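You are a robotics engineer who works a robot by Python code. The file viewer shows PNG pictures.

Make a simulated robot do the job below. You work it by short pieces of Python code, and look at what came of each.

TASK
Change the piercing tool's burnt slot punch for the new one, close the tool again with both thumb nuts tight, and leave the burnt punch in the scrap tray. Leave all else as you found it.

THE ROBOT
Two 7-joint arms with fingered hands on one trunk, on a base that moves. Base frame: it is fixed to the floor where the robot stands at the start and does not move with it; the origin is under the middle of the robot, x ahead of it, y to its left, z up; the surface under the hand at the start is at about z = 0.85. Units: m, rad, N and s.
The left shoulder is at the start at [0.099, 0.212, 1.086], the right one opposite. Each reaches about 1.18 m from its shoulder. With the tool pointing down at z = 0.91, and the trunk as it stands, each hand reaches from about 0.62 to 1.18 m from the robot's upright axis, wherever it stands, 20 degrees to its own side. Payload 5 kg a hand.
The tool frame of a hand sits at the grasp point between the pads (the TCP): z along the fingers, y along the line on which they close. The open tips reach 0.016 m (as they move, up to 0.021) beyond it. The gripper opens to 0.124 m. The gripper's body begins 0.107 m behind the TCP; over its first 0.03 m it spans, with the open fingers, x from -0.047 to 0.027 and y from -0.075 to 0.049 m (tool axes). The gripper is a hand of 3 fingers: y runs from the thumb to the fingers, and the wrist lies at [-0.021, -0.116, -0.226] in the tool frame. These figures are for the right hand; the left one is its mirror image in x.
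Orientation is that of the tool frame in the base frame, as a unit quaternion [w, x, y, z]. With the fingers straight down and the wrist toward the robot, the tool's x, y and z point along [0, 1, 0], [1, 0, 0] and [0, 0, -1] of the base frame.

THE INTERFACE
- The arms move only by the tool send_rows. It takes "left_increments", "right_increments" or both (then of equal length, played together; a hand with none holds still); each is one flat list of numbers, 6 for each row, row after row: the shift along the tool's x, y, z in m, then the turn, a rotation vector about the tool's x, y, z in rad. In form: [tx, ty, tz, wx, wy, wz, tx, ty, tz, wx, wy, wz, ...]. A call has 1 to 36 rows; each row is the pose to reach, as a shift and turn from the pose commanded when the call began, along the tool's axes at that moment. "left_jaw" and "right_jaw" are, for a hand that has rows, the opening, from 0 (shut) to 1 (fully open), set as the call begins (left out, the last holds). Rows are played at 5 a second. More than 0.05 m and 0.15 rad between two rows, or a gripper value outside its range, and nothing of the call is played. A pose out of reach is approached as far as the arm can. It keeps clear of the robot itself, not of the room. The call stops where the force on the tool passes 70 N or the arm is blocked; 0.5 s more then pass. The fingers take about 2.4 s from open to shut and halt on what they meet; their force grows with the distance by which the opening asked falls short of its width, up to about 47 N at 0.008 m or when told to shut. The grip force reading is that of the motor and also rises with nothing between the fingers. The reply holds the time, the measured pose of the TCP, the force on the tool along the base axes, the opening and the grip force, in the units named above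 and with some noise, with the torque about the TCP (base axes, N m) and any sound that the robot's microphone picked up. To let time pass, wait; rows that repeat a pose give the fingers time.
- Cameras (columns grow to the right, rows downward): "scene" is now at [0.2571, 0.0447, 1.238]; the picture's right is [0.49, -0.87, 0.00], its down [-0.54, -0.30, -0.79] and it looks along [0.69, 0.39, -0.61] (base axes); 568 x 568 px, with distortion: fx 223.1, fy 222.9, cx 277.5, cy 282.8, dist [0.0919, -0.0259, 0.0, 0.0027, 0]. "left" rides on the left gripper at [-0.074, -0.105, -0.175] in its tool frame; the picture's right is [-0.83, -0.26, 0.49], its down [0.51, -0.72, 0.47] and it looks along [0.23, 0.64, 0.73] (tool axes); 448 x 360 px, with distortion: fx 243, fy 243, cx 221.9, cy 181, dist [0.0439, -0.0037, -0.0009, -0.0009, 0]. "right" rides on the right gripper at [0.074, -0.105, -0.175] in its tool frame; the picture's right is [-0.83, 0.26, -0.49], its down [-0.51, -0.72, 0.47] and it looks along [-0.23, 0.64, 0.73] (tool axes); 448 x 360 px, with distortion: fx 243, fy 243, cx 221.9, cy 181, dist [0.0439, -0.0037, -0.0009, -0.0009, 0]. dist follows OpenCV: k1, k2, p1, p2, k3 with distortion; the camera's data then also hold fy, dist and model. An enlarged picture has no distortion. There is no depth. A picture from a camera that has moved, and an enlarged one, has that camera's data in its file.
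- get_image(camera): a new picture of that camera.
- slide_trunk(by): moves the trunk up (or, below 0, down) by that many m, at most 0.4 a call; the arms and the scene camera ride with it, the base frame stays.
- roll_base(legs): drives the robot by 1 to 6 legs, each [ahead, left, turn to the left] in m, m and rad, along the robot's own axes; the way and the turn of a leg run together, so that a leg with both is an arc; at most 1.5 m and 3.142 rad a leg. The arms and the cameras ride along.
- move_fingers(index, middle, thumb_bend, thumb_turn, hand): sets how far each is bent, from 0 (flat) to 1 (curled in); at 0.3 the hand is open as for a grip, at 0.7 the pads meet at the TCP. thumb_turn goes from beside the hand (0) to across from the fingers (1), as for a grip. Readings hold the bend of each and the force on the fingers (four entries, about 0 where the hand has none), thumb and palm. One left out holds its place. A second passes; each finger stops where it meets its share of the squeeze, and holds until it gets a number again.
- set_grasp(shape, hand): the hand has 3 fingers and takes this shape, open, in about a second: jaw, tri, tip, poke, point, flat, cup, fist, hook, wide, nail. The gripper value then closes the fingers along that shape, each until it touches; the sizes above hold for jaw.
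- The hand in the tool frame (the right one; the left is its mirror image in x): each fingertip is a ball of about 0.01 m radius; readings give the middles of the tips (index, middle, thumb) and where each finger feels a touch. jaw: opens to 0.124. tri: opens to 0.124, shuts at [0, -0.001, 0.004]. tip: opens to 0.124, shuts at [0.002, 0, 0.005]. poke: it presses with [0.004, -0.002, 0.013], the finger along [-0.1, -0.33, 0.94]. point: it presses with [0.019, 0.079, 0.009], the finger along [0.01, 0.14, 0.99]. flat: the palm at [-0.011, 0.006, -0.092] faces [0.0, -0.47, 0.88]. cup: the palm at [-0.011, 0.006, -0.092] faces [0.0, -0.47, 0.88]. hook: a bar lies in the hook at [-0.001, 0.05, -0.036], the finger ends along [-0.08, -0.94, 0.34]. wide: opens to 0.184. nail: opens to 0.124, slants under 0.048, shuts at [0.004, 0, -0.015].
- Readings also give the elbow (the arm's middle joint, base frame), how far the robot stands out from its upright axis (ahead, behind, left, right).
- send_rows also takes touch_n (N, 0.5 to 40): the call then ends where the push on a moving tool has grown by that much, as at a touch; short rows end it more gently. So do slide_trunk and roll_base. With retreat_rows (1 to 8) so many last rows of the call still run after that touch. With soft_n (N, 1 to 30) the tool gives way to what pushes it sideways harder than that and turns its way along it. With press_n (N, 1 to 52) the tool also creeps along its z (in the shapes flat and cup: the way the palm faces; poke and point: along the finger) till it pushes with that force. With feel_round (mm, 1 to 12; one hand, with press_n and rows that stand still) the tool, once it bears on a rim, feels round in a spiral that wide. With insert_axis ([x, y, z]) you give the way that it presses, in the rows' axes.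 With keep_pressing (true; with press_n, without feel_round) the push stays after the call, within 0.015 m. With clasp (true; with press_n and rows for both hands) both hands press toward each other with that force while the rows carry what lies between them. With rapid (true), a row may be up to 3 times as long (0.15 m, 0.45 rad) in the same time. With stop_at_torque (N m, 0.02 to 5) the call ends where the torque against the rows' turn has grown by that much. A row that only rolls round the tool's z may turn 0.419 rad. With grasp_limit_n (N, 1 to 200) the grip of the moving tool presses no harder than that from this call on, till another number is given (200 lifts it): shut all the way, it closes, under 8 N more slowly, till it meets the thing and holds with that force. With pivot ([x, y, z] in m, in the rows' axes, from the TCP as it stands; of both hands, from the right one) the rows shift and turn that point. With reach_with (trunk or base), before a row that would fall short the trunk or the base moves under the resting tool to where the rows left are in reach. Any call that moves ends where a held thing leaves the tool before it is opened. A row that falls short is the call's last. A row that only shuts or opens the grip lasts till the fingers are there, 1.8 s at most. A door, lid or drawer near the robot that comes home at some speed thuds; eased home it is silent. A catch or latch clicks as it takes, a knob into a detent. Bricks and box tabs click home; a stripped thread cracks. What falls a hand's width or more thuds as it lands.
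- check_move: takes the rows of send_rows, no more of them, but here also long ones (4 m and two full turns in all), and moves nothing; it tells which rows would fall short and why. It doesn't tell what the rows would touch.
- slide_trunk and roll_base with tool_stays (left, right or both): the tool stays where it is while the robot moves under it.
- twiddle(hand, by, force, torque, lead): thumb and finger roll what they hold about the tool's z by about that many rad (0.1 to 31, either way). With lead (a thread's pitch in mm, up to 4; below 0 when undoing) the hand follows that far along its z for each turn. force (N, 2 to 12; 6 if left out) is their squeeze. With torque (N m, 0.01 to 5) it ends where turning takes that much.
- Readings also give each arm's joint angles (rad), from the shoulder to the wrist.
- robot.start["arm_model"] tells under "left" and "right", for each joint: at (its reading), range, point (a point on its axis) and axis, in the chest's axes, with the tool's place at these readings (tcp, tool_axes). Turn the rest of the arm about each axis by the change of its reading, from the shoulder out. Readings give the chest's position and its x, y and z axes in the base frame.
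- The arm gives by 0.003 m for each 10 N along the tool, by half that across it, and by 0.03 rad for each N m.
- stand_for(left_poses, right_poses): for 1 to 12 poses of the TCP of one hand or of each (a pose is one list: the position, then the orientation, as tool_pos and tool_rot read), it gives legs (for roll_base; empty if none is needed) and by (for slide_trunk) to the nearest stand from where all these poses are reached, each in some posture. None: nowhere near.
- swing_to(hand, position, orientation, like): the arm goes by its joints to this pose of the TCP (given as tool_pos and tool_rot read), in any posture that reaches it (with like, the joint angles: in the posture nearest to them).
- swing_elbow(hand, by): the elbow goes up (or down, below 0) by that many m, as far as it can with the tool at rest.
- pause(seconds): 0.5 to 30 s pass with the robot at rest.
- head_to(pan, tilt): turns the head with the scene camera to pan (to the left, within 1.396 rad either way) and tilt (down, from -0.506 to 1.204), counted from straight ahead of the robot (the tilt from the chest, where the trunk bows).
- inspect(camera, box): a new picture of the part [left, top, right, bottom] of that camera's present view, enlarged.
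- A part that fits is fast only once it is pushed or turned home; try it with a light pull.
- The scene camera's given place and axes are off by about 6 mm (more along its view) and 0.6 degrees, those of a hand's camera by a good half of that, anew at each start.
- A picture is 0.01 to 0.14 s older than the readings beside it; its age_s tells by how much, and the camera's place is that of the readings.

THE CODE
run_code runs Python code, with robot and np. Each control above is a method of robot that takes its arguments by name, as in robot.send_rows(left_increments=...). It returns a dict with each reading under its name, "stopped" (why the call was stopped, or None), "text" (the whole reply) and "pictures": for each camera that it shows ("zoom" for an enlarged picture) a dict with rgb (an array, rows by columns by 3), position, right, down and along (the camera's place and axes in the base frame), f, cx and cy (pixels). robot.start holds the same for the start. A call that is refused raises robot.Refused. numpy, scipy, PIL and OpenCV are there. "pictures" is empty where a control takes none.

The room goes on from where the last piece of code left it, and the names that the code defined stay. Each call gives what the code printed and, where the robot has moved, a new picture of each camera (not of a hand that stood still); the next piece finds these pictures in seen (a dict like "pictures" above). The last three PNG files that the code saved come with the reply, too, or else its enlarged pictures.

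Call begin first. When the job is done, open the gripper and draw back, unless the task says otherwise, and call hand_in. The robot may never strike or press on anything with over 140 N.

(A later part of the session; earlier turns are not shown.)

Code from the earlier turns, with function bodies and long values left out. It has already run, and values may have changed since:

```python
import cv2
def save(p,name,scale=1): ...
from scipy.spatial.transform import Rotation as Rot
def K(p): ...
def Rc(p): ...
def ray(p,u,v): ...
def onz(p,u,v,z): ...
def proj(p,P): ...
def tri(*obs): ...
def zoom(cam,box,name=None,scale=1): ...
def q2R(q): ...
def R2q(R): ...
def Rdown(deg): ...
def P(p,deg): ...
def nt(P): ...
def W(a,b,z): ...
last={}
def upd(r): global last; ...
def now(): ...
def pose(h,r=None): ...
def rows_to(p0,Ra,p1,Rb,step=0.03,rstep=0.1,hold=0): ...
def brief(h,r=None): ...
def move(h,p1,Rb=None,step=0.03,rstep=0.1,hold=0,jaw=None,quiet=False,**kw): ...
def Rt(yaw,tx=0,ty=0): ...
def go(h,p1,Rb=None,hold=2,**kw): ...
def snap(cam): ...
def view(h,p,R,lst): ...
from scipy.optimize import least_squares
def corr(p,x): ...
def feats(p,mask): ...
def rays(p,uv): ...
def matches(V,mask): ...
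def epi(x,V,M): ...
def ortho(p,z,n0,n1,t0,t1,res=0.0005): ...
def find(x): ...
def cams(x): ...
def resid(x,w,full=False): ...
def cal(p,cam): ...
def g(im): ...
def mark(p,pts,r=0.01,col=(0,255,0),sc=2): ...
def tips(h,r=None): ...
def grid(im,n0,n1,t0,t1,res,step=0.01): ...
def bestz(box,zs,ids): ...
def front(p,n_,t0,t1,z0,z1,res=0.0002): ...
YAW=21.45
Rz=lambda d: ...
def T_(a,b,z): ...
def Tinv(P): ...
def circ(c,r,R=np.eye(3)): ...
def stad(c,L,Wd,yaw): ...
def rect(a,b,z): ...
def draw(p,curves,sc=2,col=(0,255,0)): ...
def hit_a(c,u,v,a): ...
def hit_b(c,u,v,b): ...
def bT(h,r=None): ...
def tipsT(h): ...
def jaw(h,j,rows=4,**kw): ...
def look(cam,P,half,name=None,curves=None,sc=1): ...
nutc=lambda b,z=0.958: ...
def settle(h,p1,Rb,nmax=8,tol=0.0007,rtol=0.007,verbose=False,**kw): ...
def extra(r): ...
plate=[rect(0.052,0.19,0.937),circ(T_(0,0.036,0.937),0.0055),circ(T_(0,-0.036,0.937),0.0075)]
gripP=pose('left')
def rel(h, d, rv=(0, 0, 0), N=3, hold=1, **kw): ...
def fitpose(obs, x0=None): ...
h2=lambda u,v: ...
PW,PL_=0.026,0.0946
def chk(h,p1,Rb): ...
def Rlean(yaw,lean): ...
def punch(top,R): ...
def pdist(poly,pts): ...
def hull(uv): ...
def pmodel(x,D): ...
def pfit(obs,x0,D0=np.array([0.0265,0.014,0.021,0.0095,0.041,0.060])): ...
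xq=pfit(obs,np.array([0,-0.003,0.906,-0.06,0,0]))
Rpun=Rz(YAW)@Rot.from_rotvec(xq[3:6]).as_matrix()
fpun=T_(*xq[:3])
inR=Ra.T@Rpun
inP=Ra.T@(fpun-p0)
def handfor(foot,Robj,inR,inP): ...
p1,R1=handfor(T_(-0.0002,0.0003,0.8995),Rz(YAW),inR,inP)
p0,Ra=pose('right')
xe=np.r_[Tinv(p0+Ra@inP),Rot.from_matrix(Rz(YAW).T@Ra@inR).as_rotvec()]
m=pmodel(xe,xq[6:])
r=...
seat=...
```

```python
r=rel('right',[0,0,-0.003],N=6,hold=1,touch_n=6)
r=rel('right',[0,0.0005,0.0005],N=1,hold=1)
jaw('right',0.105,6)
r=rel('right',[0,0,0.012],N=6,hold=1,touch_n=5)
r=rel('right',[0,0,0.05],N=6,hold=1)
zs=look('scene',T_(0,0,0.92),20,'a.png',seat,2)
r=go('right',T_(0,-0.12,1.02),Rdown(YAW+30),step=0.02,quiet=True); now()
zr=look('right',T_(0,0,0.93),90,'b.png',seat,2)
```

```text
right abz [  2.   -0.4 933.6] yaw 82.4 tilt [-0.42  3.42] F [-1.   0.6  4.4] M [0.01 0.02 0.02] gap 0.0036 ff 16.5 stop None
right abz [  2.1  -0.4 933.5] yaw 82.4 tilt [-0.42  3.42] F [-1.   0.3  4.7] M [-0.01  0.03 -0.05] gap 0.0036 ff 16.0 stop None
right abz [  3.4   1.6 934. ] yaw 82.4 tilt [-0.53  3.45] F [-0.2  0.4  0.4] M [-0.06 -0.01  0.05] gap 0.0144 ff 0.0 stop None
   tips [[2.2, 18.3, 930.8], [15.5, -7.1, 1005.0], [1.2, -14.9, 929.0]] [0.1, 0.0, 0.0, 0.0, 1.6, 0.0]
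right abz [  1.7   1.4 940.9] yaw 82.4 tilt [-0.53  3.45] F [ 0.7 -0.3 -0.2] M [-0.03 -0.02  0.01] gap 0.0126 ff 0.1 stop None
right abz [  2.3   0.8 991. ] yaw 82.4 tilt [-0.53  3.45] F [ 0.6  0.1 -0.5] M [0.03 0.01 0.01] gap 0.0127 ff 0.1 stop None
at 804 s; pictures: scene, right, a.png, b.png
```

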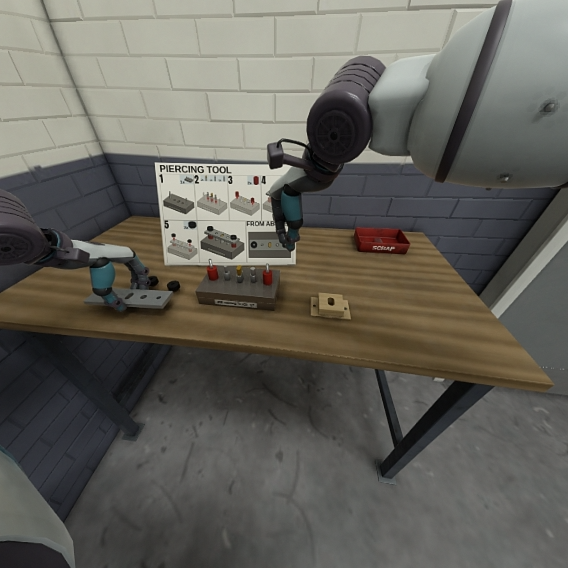

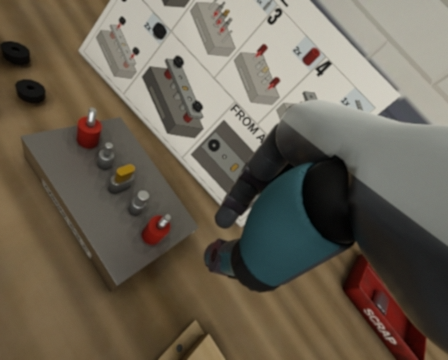

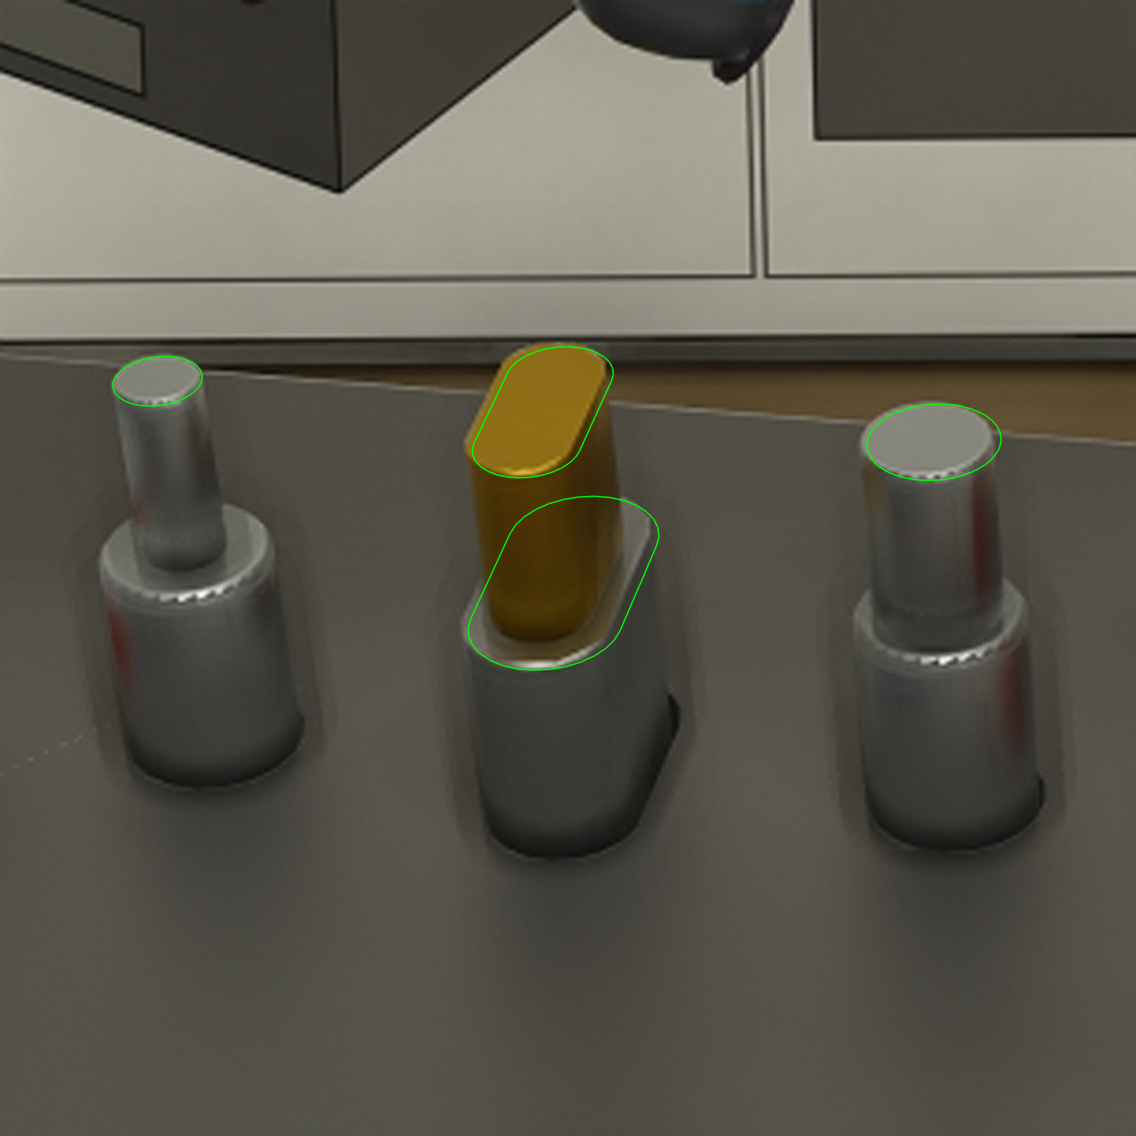

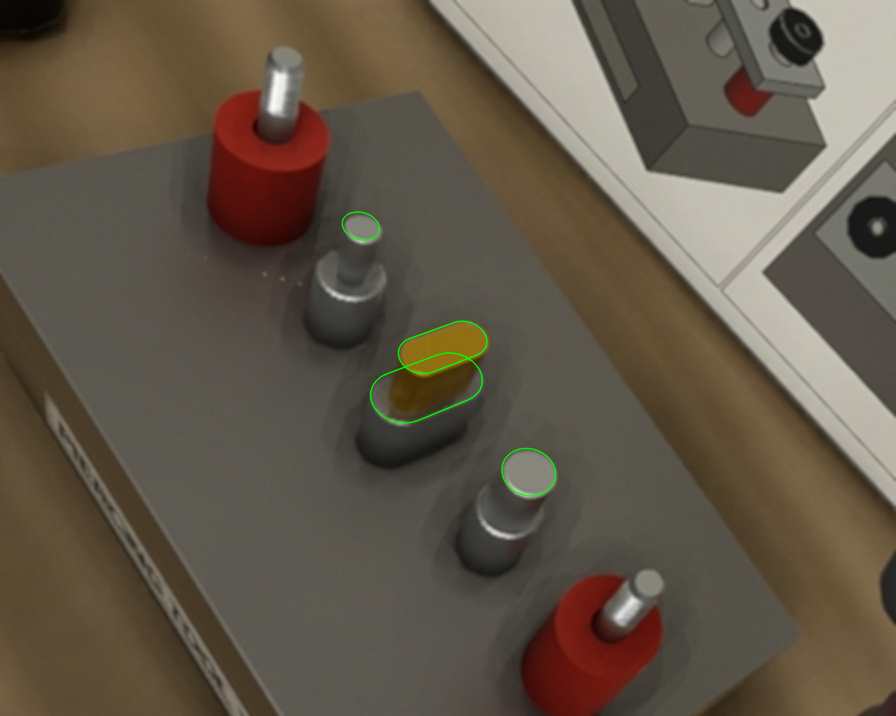

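```python
r=go('right',T_(0.03,-0.27,0.96),Rdown(YAW+75),step=0.02,quiet=True); bT('right')
r=go('left',T_(-0.09,0.25,0.995),step=0.012,quiet=True); bT('left')
r=go('left',T_(0,0,0.995),gripP[1],step=0.012,quiet=True); bT('left'); extra(r); print(nt(r['left_elbow']),r['left_joint angles'])
settle('left',T_(-0.0003,-0.0008,0.972),gripP[1],step=0.006,touch_n=4,nmax=4)
studs=[circ(T_(0,b,0.952),0.003) for b in (0.0738,-0.0738)]
zs=look('scene',T_(0,0,0.95),45,'a.png',None,2);zl=look('left',T_(0,-0.04,0.972),110,'b.png',None,2); zr=look('right',T_(0,0,0.95),70,'c.png',None,2)
```

```text
right abz [  31.1 -270.7  963.3] yaw 74.9 tilt [ 0.29 -0.22] F [-0.5 -0.4 -0.4] M [-0.01 -0.04  0.03] gap 0.0127 ff 0.1 stop None
left abz [-90.5 250.9 995. ] yaw -0.1 tilt [-0.26  0.38] F [-0.4  0.2 -6.3] M [ 0.01 -0.04  0.  ] gap 0.0412 ff 29.9 stop None
left abz [ -0.5  -1.3 994.7] yaw -0.1 tilt [-0.16  0.44] F [-0.2 -0.5 -6.5] M [-0.04 -0.03  0.01] gap 0.0412 ff 30.7 stop None
[0.4487 0.5476 1.1421] [-0.733, 1.778, 1.614, 2.309, 1.162, -1.569, 1.279]
[3] left abz [ -0.1   0.5 972.7] yaw -0.3 tilt [-0.23  0.95] F [-0.2  0.3 -7.1] M [-0.    0.04 -0.01] gap 0.0412 ff 29.9 stop None
at 822 s; pictures: scene, right, left, a.png, b.png, c.png
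```

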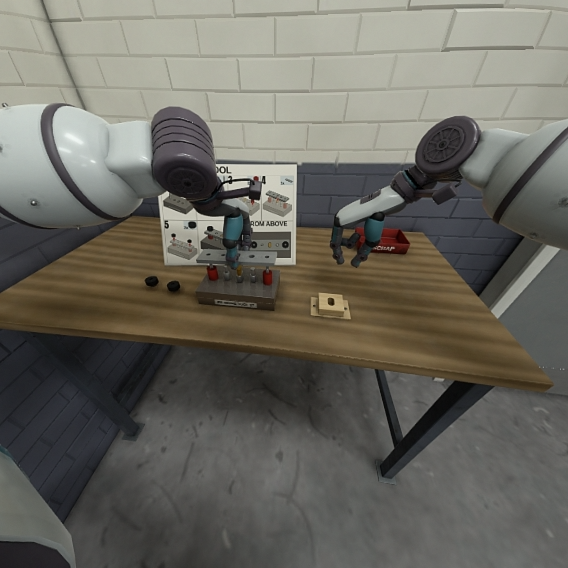

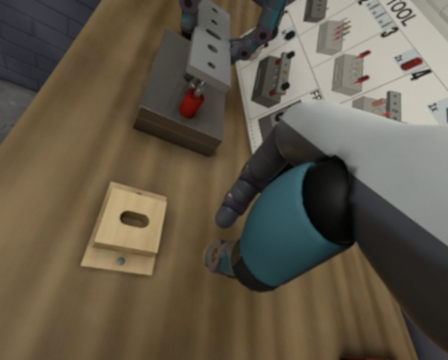

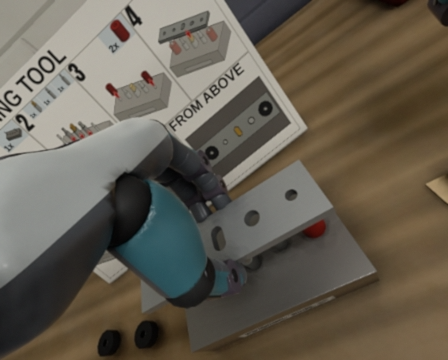

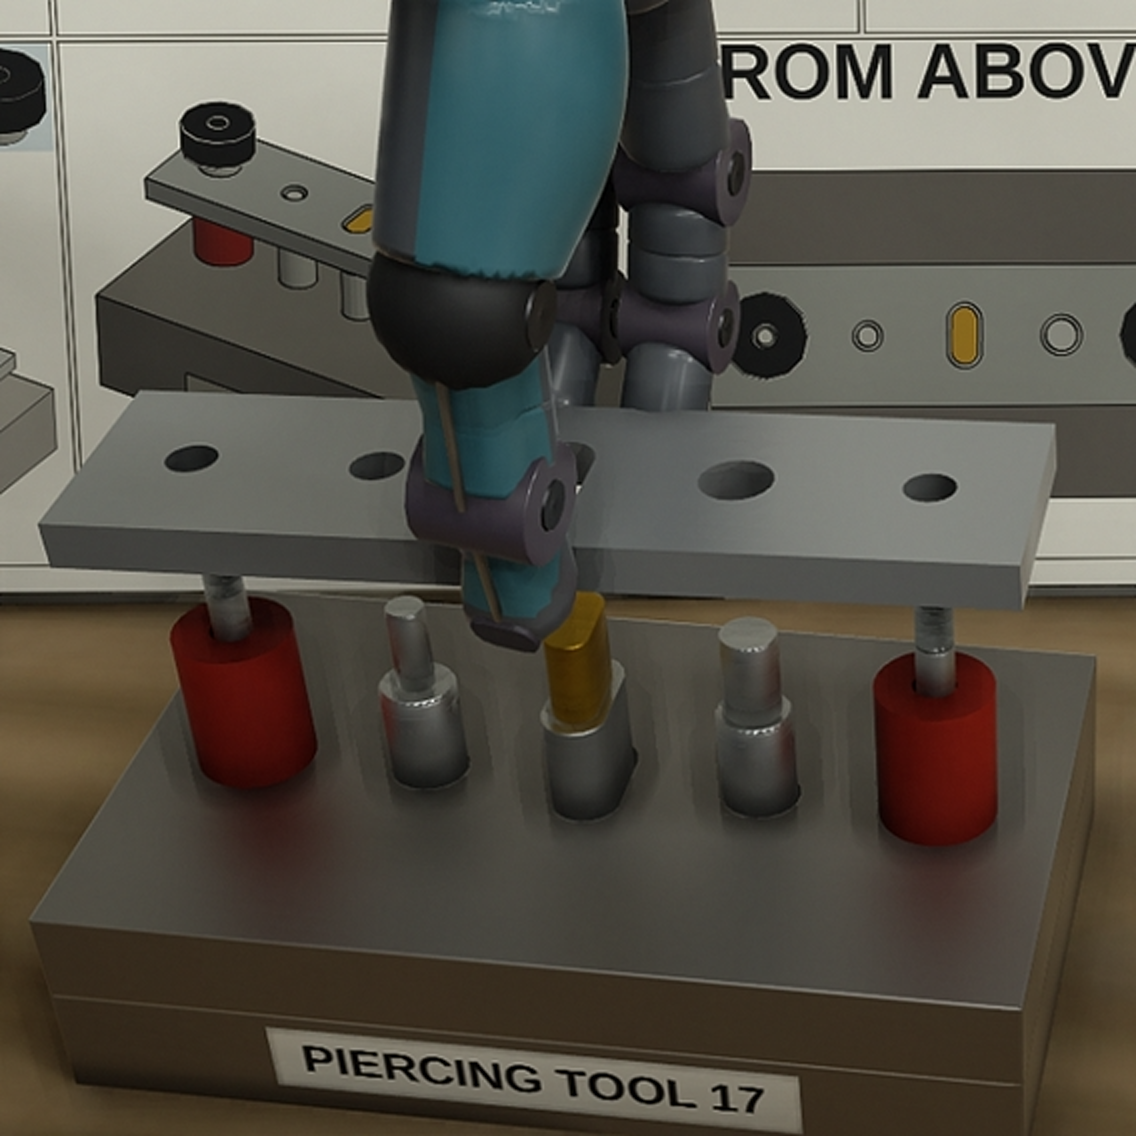

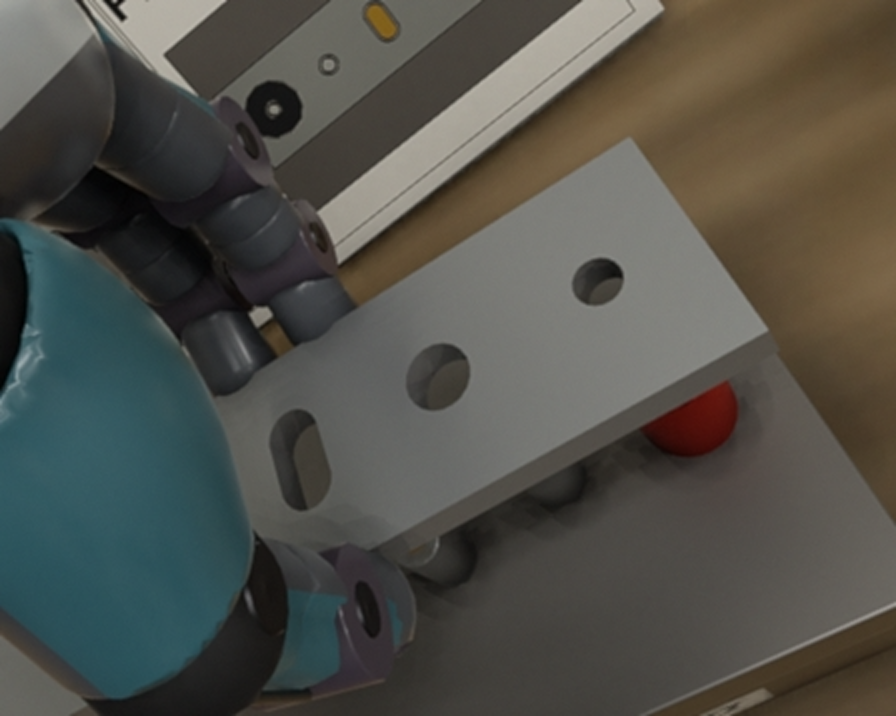

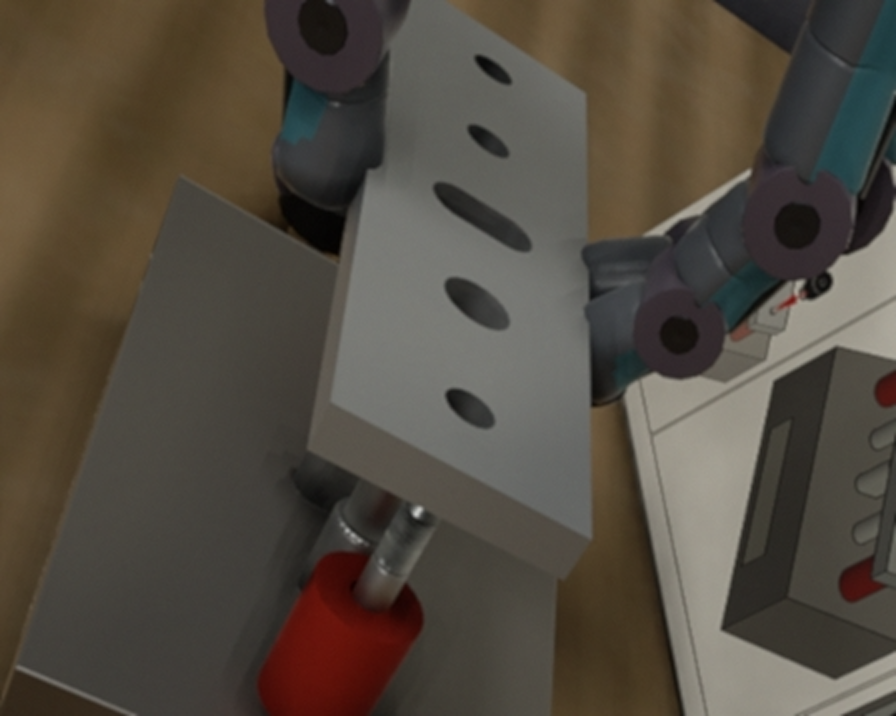

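```python
BFL,BFR,BBR=[onz(zs,*h2(*uv),0.8955) for uv in ((30,920),(1021,1010),(1096,657))]; print(Tinv(BFL),Tinv(BFR),Tinv(BBR))
def align(p,obs):
    f=lambda w:np.r_[np.concatenate([proj(corr(p,w),X_)-np.array(uv) for X_,uv in obs]),w[:3]/0.001*0.5,w[3:]/0.003*0.5]
    s=least_squares(f,np.zeros(6),x_scale=0.001); print('  align',(s.x*1000).round(1),s.fun[:-6].round(1)); return corr(p,s.x)
zr2=align(zr,[(BFL,h2(181,176)),(BFR,h2(17,665))])
so=[(zs,(-PW,PL_,0),h2(39,524)),(zs,(-PW,-PL_,0),h2(1020,568)),(zs,(PW,-PL_,0),h2(1055,424)),(zs,(PW,PL_,0),h2(140,390)),(zs,(0,0.0738,0),h2(191,458)),(zs,(0,-0.0738,0),h2(930,488)),(zs,(0,-0.036,0),h2(736,480)),(zs,(0,0.036,0),h2(377,465))]
ro=[(zr2,(-PW,-PL_,0),h2(331,400)),(zr2,(PW,-PL_,0),h2(592,538)),(zr2,(PW,PL_,0),h2(586,93)),(zr2,(0,-0.0738,0),h2(470,408)),(zr2,(0,-0.036,0),h2(477,303)),(zr2,(0,0,0),h2(482,217)),(zr2,(0,0.036,0),h2(488,141)),(zr2,(0,0.0738,0),h2(493,70))]
lo=[(zl,(PW,-PL_,0),h2(630,138)),(zl,(-PW,-PL_,0),h2(768,329)),(zl,(0,-0.0738,0),h2(598,281)),(zl,(0,-0.036,0),h2(438,376)),(zl,(0,0,0),h2(300,459))]
fitpose(so);fitpose(ro);fitpose(lo); xp=fitpose(so+ro); fitpose(so+ro+lo)
```

```text
[-0.0598  0.0996  0.8955] [-0.0598 -0.0992  0.8955] [ 0.0586 -0.0993  0.8955]
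  align [-0.1 -0.1 -0.2  0.8 -0.1  0.4] [ 0. -0. -0.  0.]
pos [ -1.4   0.1 971.6] rot deg [-1.76  0.13  0.53] rms 0.28
pos [ -2.3   0.4 972.1] rot deg [-1.92  0.25  0.56] rms 0.21
pos [ -2.3  -0.2 971.2] rot deg [-1.79  1.61  0.54] rms 0.1
pos [ -2.4  -0.2 972.3] rot deg [-1.9   0.19  0.46] rms 0.4
pos [ -2.5  -0.2 972.3] rot deg [-1.87  0.37  0.44] rms 0.55
at 822 s; pictures: none, as the robot has not moved
```

```python
from scipy.ndimage import map_coordinates,gaussian_filter
def plate_edges(view):
    L=[]
    def seg(a,b,N): 
        a=np.array(a);b=np.array(b)
        for s in np.linspace(0,1,N): L.append((a+(b-a)*s,(b-a)/np.linalg.norm(b-a)))
    def cir(b,r):
        for k in np.linspace(0,2*np.pi,16,endpoint=False): L.append((np.array([r*np.cos(k),b+r*np.sin(k),0]),np.array([-np.sin(k),np.cos(k),0])))
    if view=='scene':
        seg((-PW,0.09,0),(-PW,0.03,0),10);seg((-PW,-0.02,0),(-PW,-0.09,0),10);seg((PW,0.09,0),(PW,0.085,0),2);seg((PW,0.06,0),(PW,0.045,0),3);seg((PW,-0.03,0),(PW,-0.06,0),6);seg((PW,-0.085,0),(PW,-0.09,0),2)
        seg((-0.022,PL_,0),(0.022,PL_,0),10);seg((-0.022,-PL_,0),(0.022,-PL_,0),10)
    else:
        seg((-PW,-0.02,0),(-PW,-0.09,0),10);seg((PW,0.09,0),(PW,0.03,0),8);seg((PW,-0.03,0),(PW,-0.09,0),8);seg((-0.022,-PL_,0),(0.022,-PL_,0),10);seg((0.0,PL_,0),(0.022,PL_,0),5)
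    cir(0.0738,0.005);cir(-0.0738,0.005);cir(-0.036,0.0074)
    return np.array([a for a,b in L]),np.array([b for a,b in L])
def edgefit(views,x0,rng=(10,5,3,2)):
    x=np.array(x0,float)
    G=[gaussian_filter(g(p['rgb']),0.8) for p,_ in views]
    def PT(x,m): return T_(*x[:3])+m@(Rz(YAW)@Rot.from_rotvec(x[3:]).as_matrix()).T
    for w in rng:
        O=[]
        for (p,(m,d)),Gi in zip(views,G):
            u=proj(p,PT(x,m)); tg=proj(p,PT(x,m+1e-4*d))-u; tg/=np.linalg.norm(tg,axis=1)[:,None]; nr=np.c_[-tg[:,1],tg[:,0]]
            s=np.arange(-w,w+.01,0.2); q=u[:,None]+s[None,:,None]*nr[:,None]
            I=map_coordinates(Gi,[q[...,1],q[...,0]],order=3,mode='nearest'); D=abs(np.gradient(I,axis=1)); k=D.argmax(1); ok=(D.max(1)>0.35)&(k>0)&(k<len(s)-1)
            O.append((p,m[ok],(u+s[k][:,None]*nr)[ok],nr[ok]))
        f=lambda x:np.concatenate([((proj(p,PT(x,m))-q)*nr).sum(1) for p,m,q,nr in O])
        so_=least_squares(f,x,loss='cauchy',f_scale=max(0.4,w/5),x_scale=[.001]*3+[.01]*3); x=so_.x
    print('fit pos',(x[:3]*1000).round(1),'rot',np.degrees(x[3:]).round(2),'med',np.median(abs(so_.fun)).round(2),len(so_.fun)); return x
def pcurves(x):
    R=Rz(YAW)@Rot.from_rotvec(x[3:]).as_matrix(); c=T_(*x[:3])
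    return [c+np.array([(i*PW,j*PL_,0) for i,j in((1,1),(1,-1),(-1,-1),(-1,1),(1,1))])@R.T]+[circ(c+R@np.array([0,b,0]),r_,R) for b,r_ in((0.0738,0.005),(-0.0738,0.005),(-0.036,0.0074))]
xp=edgefit([(zs,plate_edges('scene')),(zr2,plate_edges('right'))],xp,(3,2))
ZR_REF=zr2
def realign(p,ref,box):
    # same camera, not moved: carry over the reference alignment by the base corner patches
    obs=[]
    for X_ in (BFL,BFR):
        u0=proj(ref,X_); u1=proj(p,X_); A=cv2.getRectSubPix(g(ref['rgb']).astype(np.float32),(17,17),tuple(map(float,u0))); B=cv2.getRectSubPix(g(p['rgb']).astype(np.float32),(29,29),tuple(map(float,u1)))
        c=cv2.matchTemplate(cv2.resize(B,None,fx=5,fy=5,interpolation=cv2.INTER_CUBIC),cv2.resize(A,None,fx=5,fy=5,interpolation=cv2.INTER_CUBIC),cv2.TM_CCOEFF_NORMED); _,mx,_,loc=cv2.minMaxLoc(c)
        obs.append((X_,u1+np.array(loc)/5-6))
    return align(p,obs)
def seeplate(x0):
    global zs,zr
    zs=look('scene',T_(0,0,0.935),45); zr=realign(look('right',T_(0,0,0.945),75),ZR_REF,None)
    x=edgefit([(zs,plate_edges('scene')),(zr,plate_edges('right'))],x0)
    save(draw(zs,pcurves(x),2),'a.png'); save(draw(zr,pcurves(x),2),'b.png'); return x
tgt=np.array([0,0.0002,0.965])
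r=rel('left',tgt-xp[:3],-xp[3:],N=6,hold=2,touch_n=3,pivot=[0,0,0]); now()
xp=seeplate(np.r_[tgt,0,0,0])
```

```text
fit pos [ -2.4  -0.1 972.3] rot [-1.85  0.47  0.51] med 0.19 187
left abz [  3.2   0.3 963.5] yaw -0.7 tilt [0.37 2.73] F [-0.3  0.4 -7.5] M [ 0.01 -0.01  0.  ] gap 0.0412 ff 29.7 stop None
  align [ 0.1  0.1 -0.2  1.8 -0.3 -0.9] [-0.1 -0.1  0.1  0.1]
fit pos [  0.4   0.3 964.4] rot [-0.13 -0.09  0.2 ] med 0.2 186
at 824 s; pictures: scene, left, a.png, b.png
```

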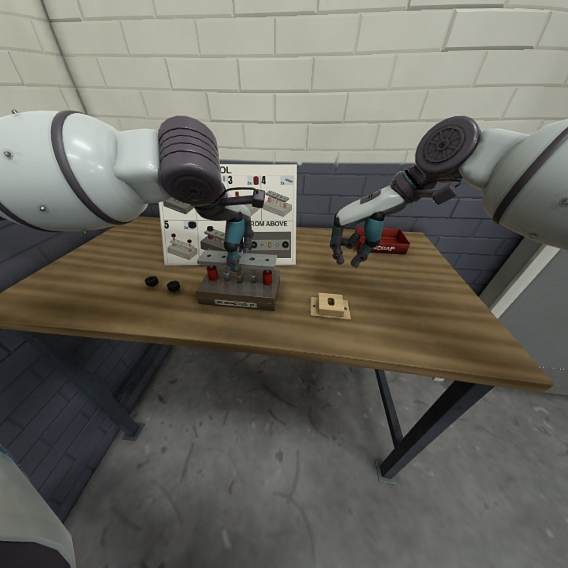

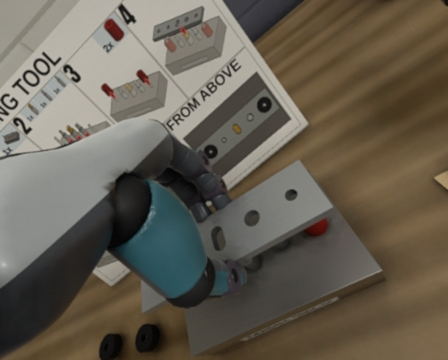

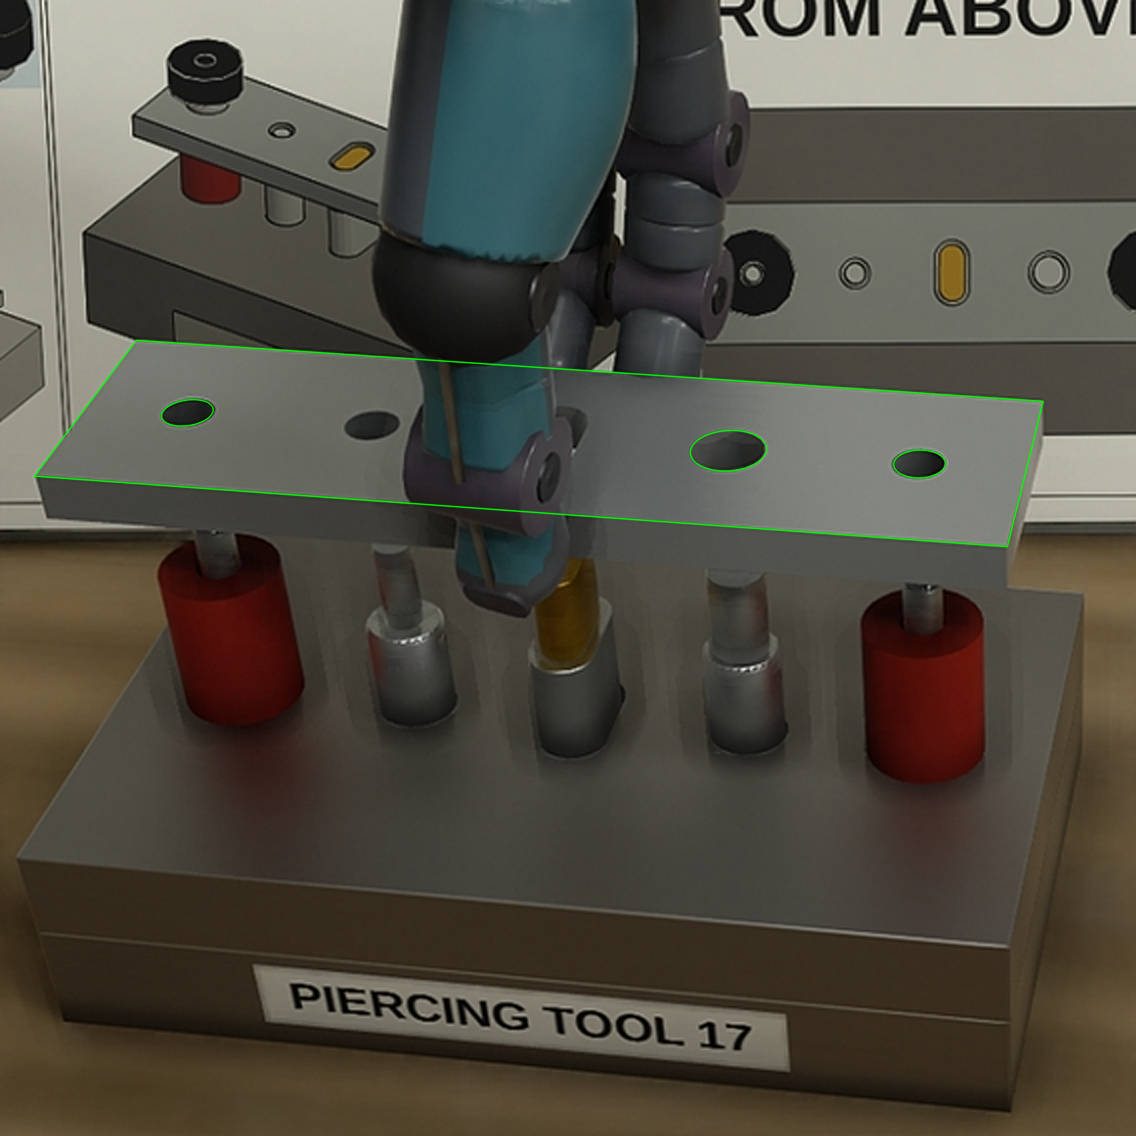

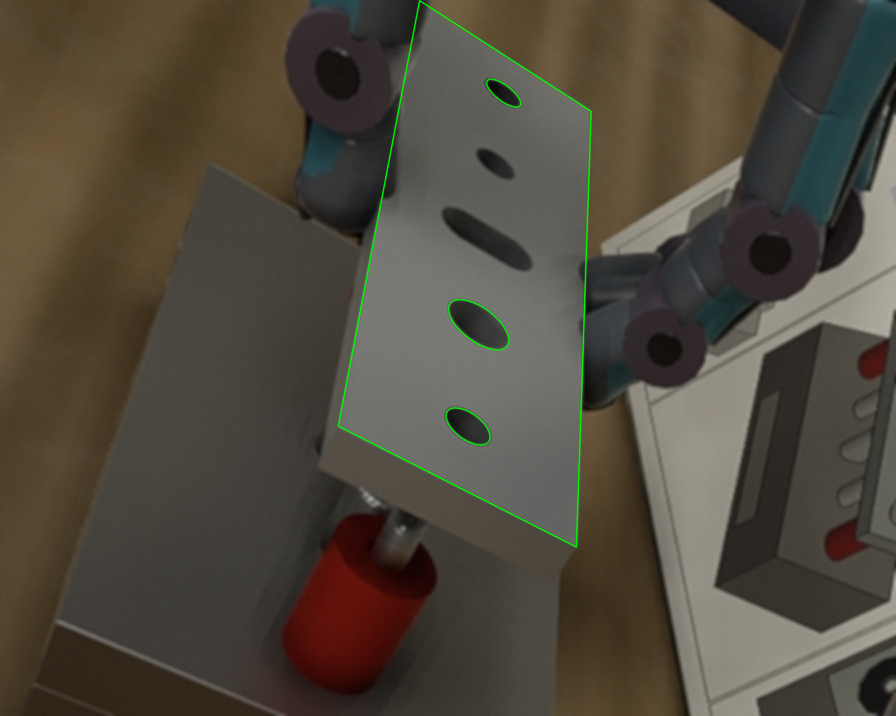

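```python
r=rel('left',[-0.0003,0,-0.008],N=10,hold=1,touch_n=4)
if not r['stopped']: r=rel('left',[0,0,-0.008],N=8,hold=1,touch_n=4)
now(); bT('left')
xp=seeplate(np.r_[0,0,pose('left')[0][2]+0.0005,0,0,0])
```

```text
left abz [  2.6   0.3 956.5] yaw -0.7 tilt [0.37 2.73] F [ 0.5 -0.3 -7. ] M [0.01 0.01 0.02] gap 0.0412 ff 30.0 stop None
left abz [  2.1  -0.8 948.3] yaw -0.5 tilt [0.27 2.67] F [-0.6 -0.1 -7. ] M [ 0.01 -0.02 -0.01] gap 0.0412 ff 30.3 stop None
left abz [  2.1  -0.8 948.3] yaw -0.5 tilt [0.43 2.64] F [-0.  -0.2 -7.1] M [ 0.    0.   -0.01] gap 0.0412 ff 30.0 stop None
  align [ 0.1 -0.  -0.1  1.6 -0.4 -0.8] [-0.1 -0.1  0.1  0.1]
fit pos [ -0.1   0.1 948.5] rot [-0.14 -0.03  0.21] med 0.21 176
at 829 s; pictures: scene, left, a.png, b.png
```

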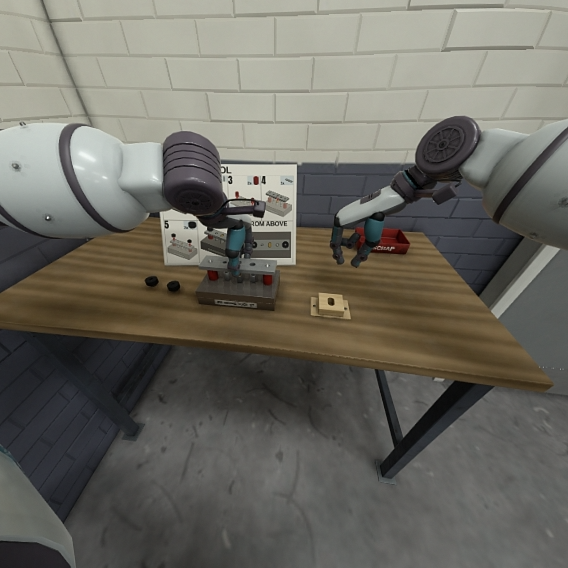

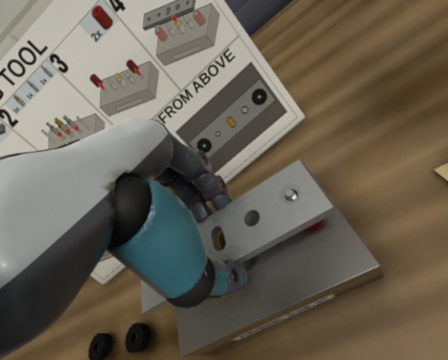

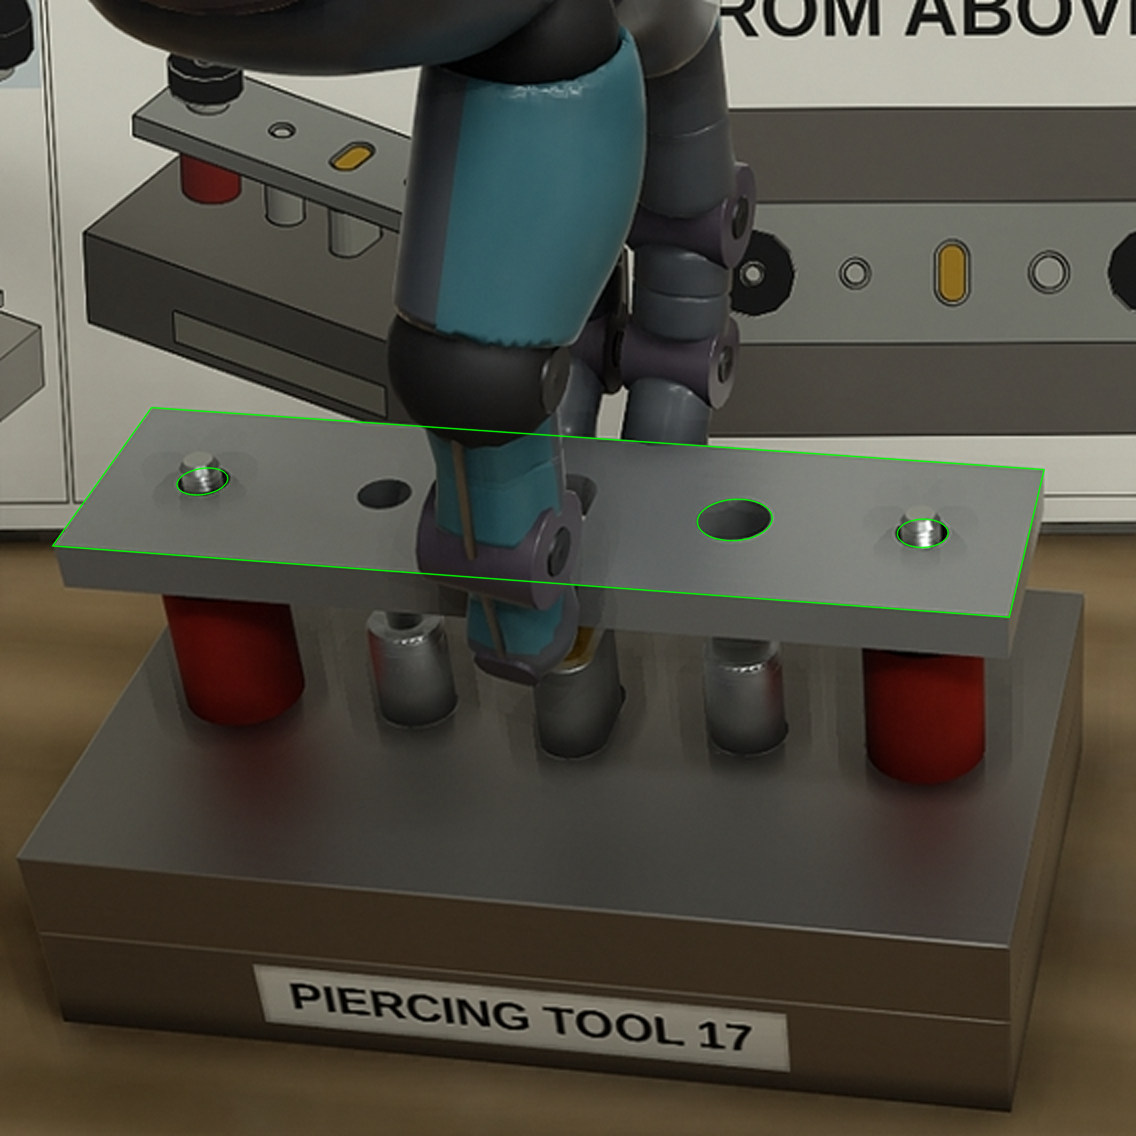

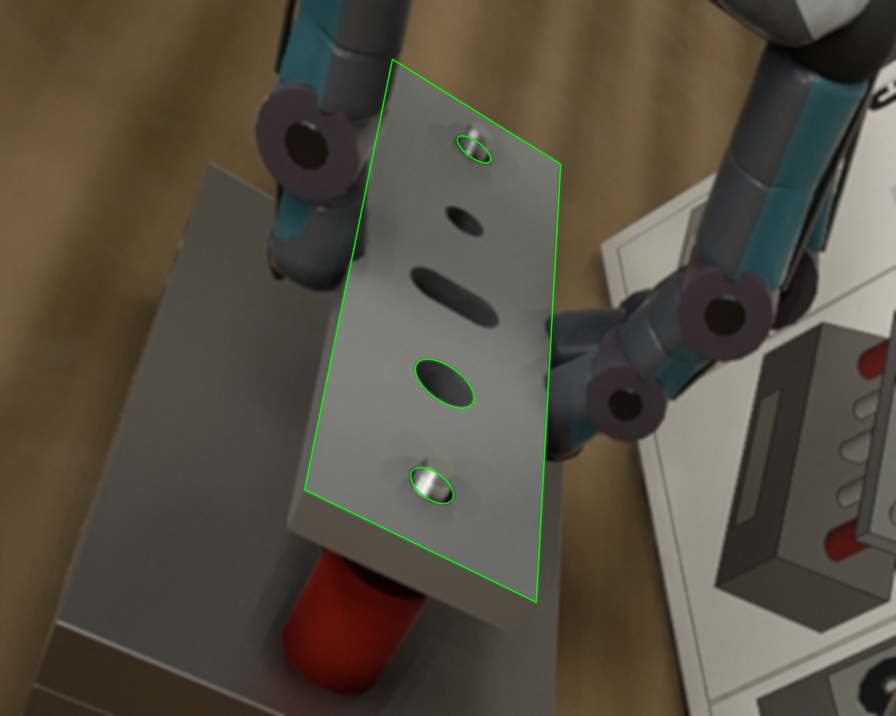

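```python
r=rel('left',[0,0.0002,-0.015],N=20,hold=1,touch_n=7)
now(); bT('left')
xp=seeplate(np.r_[0,0,pose('left')[0][2]+0.0005,0,0,0])
```

```text
left abz [  1.7  -0.7 935.6] yaw -0.6 tilt [0.34 2.58] F [-0.2 -0.1 -0.1] M [0.01 0.03 0.  ] gap 0.0415 ff 29.8 stop None
left abz [  1.7  -0.7 935.6] yaw -0.6 tilt [0.27 2.67] F [-1.  -0.  -0.6] M [-0.02  0.06  0.02] gap 0.0415 ff 30.0 stop None
  align [ 0.1 -0.  -0.2  1.6 -0.3 -0.5] [-0.  -0.1  0.   0.1]
fit pos [ -0.1   0.4 937.5] rot [0.1  0.29 0.05] med 0.22 170
at 834 s; pictures: scene, left, a.png, b.png
```

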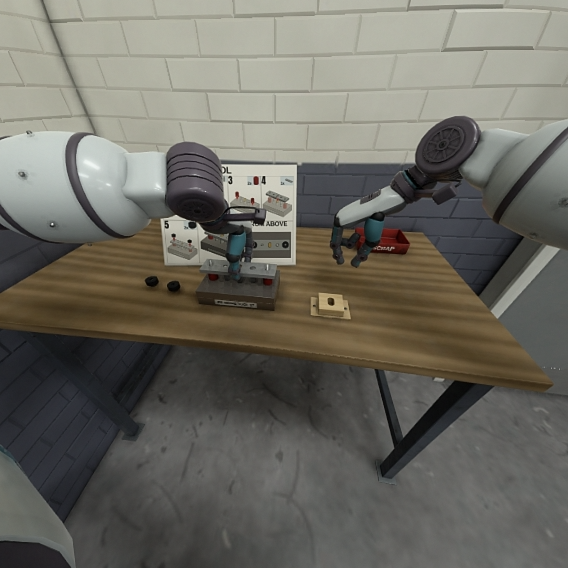

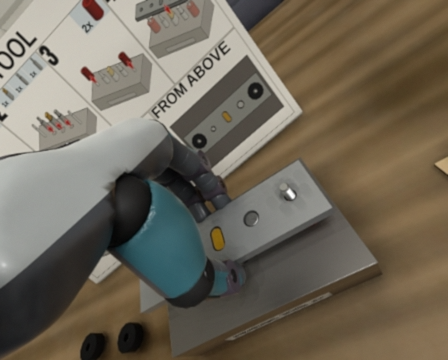

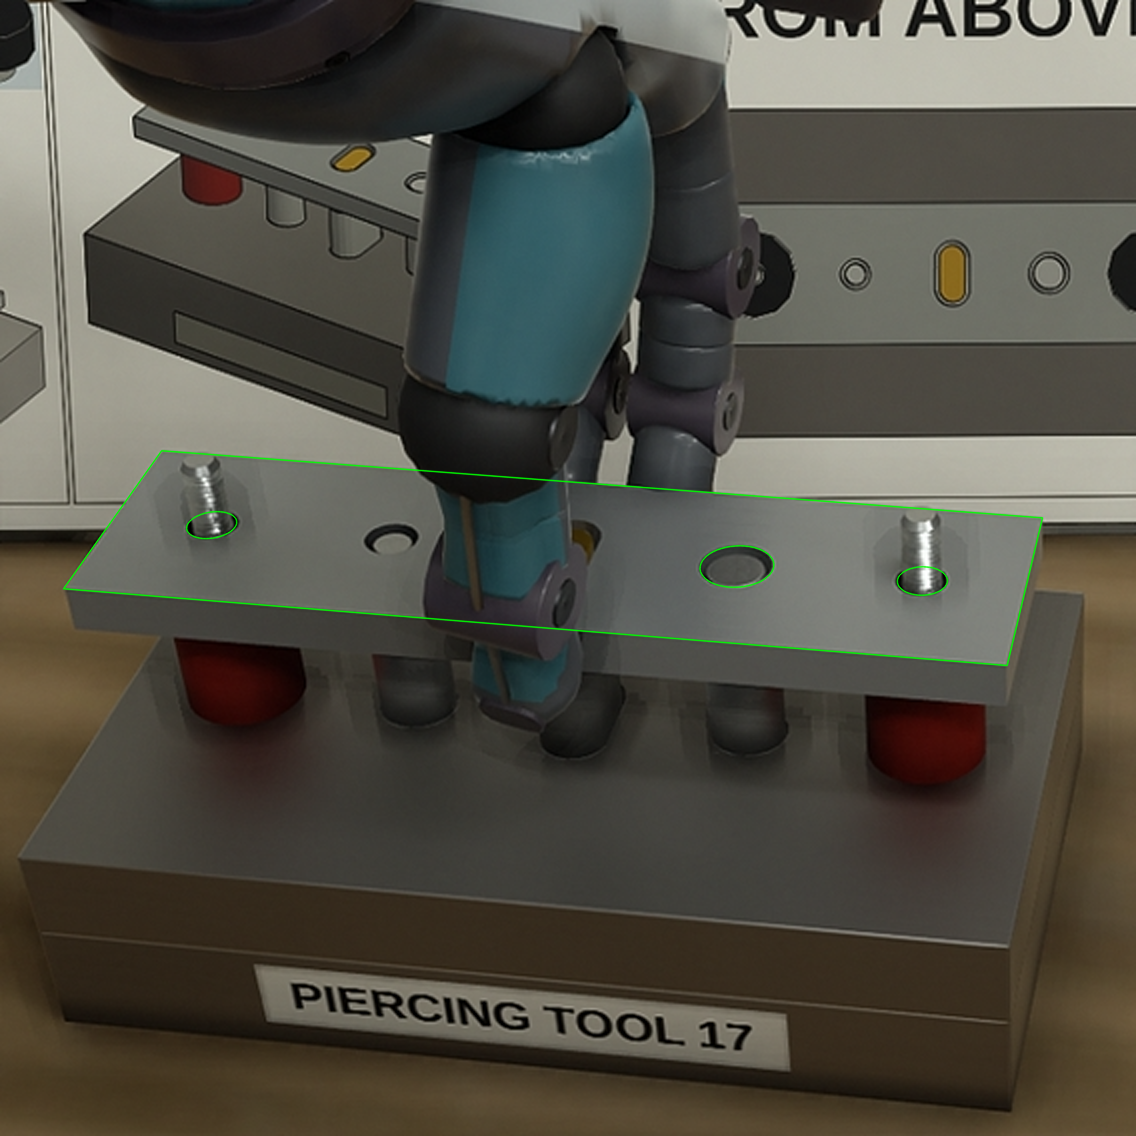

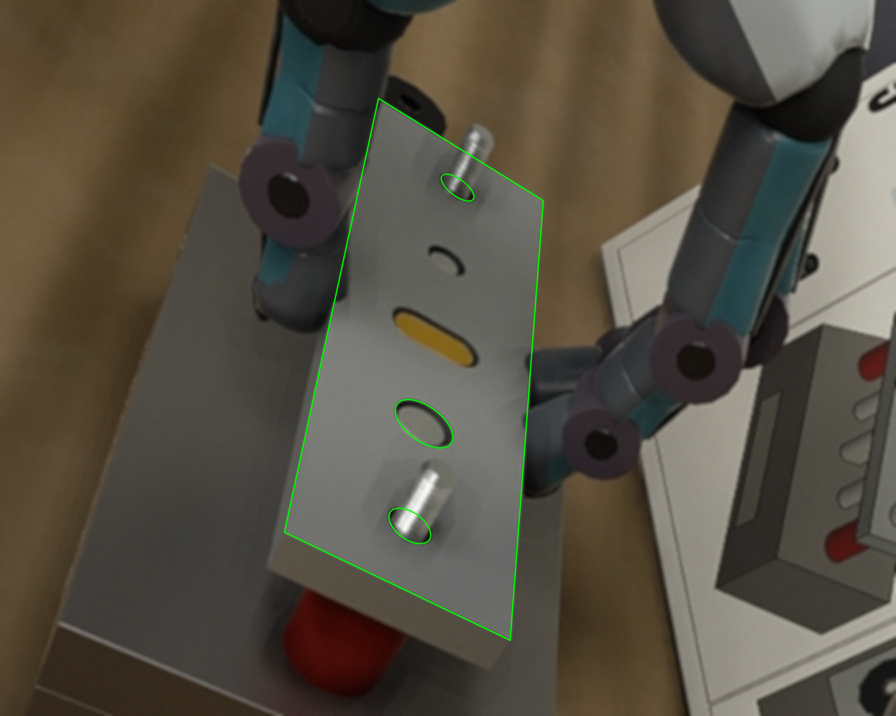

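```python
jaw('left',0.6,6)
r=rel('left',[0,0,0.06],N=8,hold=1,touch_n=5)
r=go('left',T_(-0.012,0.188,0.99),Rdown(YAW+15),step=0.02,jaw=0.42,quiet=True); bT('left'); print(nt(r['left_elbow']),r['left_joint angles'])
r=go('left',T_(-0.012,0.188,0.925),Rdown(YAW+15),step=0.012,quiet=True); now(); bT('left')
nc=[circ(T_(-0.0125,0.188,0.872),0.015),circ(T_(0.001,0.26,0.872),0.015)]
zs=look('scene',T_(0,0.22,0.87),25,'a.png',nc,2); zl=look('left',T_(-0.012,0.188,0.872),60,'b.png',nc,2)
zr=look('right',T_(0,0,0.945),75,'c.png',plate,2)
```

```text
left abz [  1.7  -0.7 935.9] yaw -0.6 tilt [0.46 2.8 ] F [-0.  -0.1 -0.4] M [ 0.01 -0.04  0.01] gap 0.0734 ff 0.1 stop None
   tips [[48.1, -12.1, 930.1], [48.3, 12.2, 931.9], [-46.4, -0.7, 932.1]] [0.0, 0.0, 0.0, 0.1, 0.0, 0.0]
left abz [  0.1   0.4 993.2] yaw -0.6 tilt [0.4  2.48] F [0.5 0.  0. ] M [-0.   -0.01  0.  ] gap 0.0734 ff 0.1 stop None
left abz [-11.1 189.3 990. ] yaw 14.7 tilt [ 0.08 -0.09] F [-0.4  0.4 -0.4] M [ 0.01 -0.01  0.  ] gap 0.0514 ff 0.0 stop None
[0.3019 0.6217 1.0929] [-0.574, 1.414, 1.497, 2.299, 1.131, -1.585, 1.141]
left abz [-10.6 185.6 924.4] yaw 14.7 tilt [ 0.08 -0.09] F [-0.3  0.  -0.2] M [ 0.01  0.01 -0.02] gap 0.0514 ff 0.0 stop None
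at 846 s; pictures: scene, left, a.png, b.png, c.png
```

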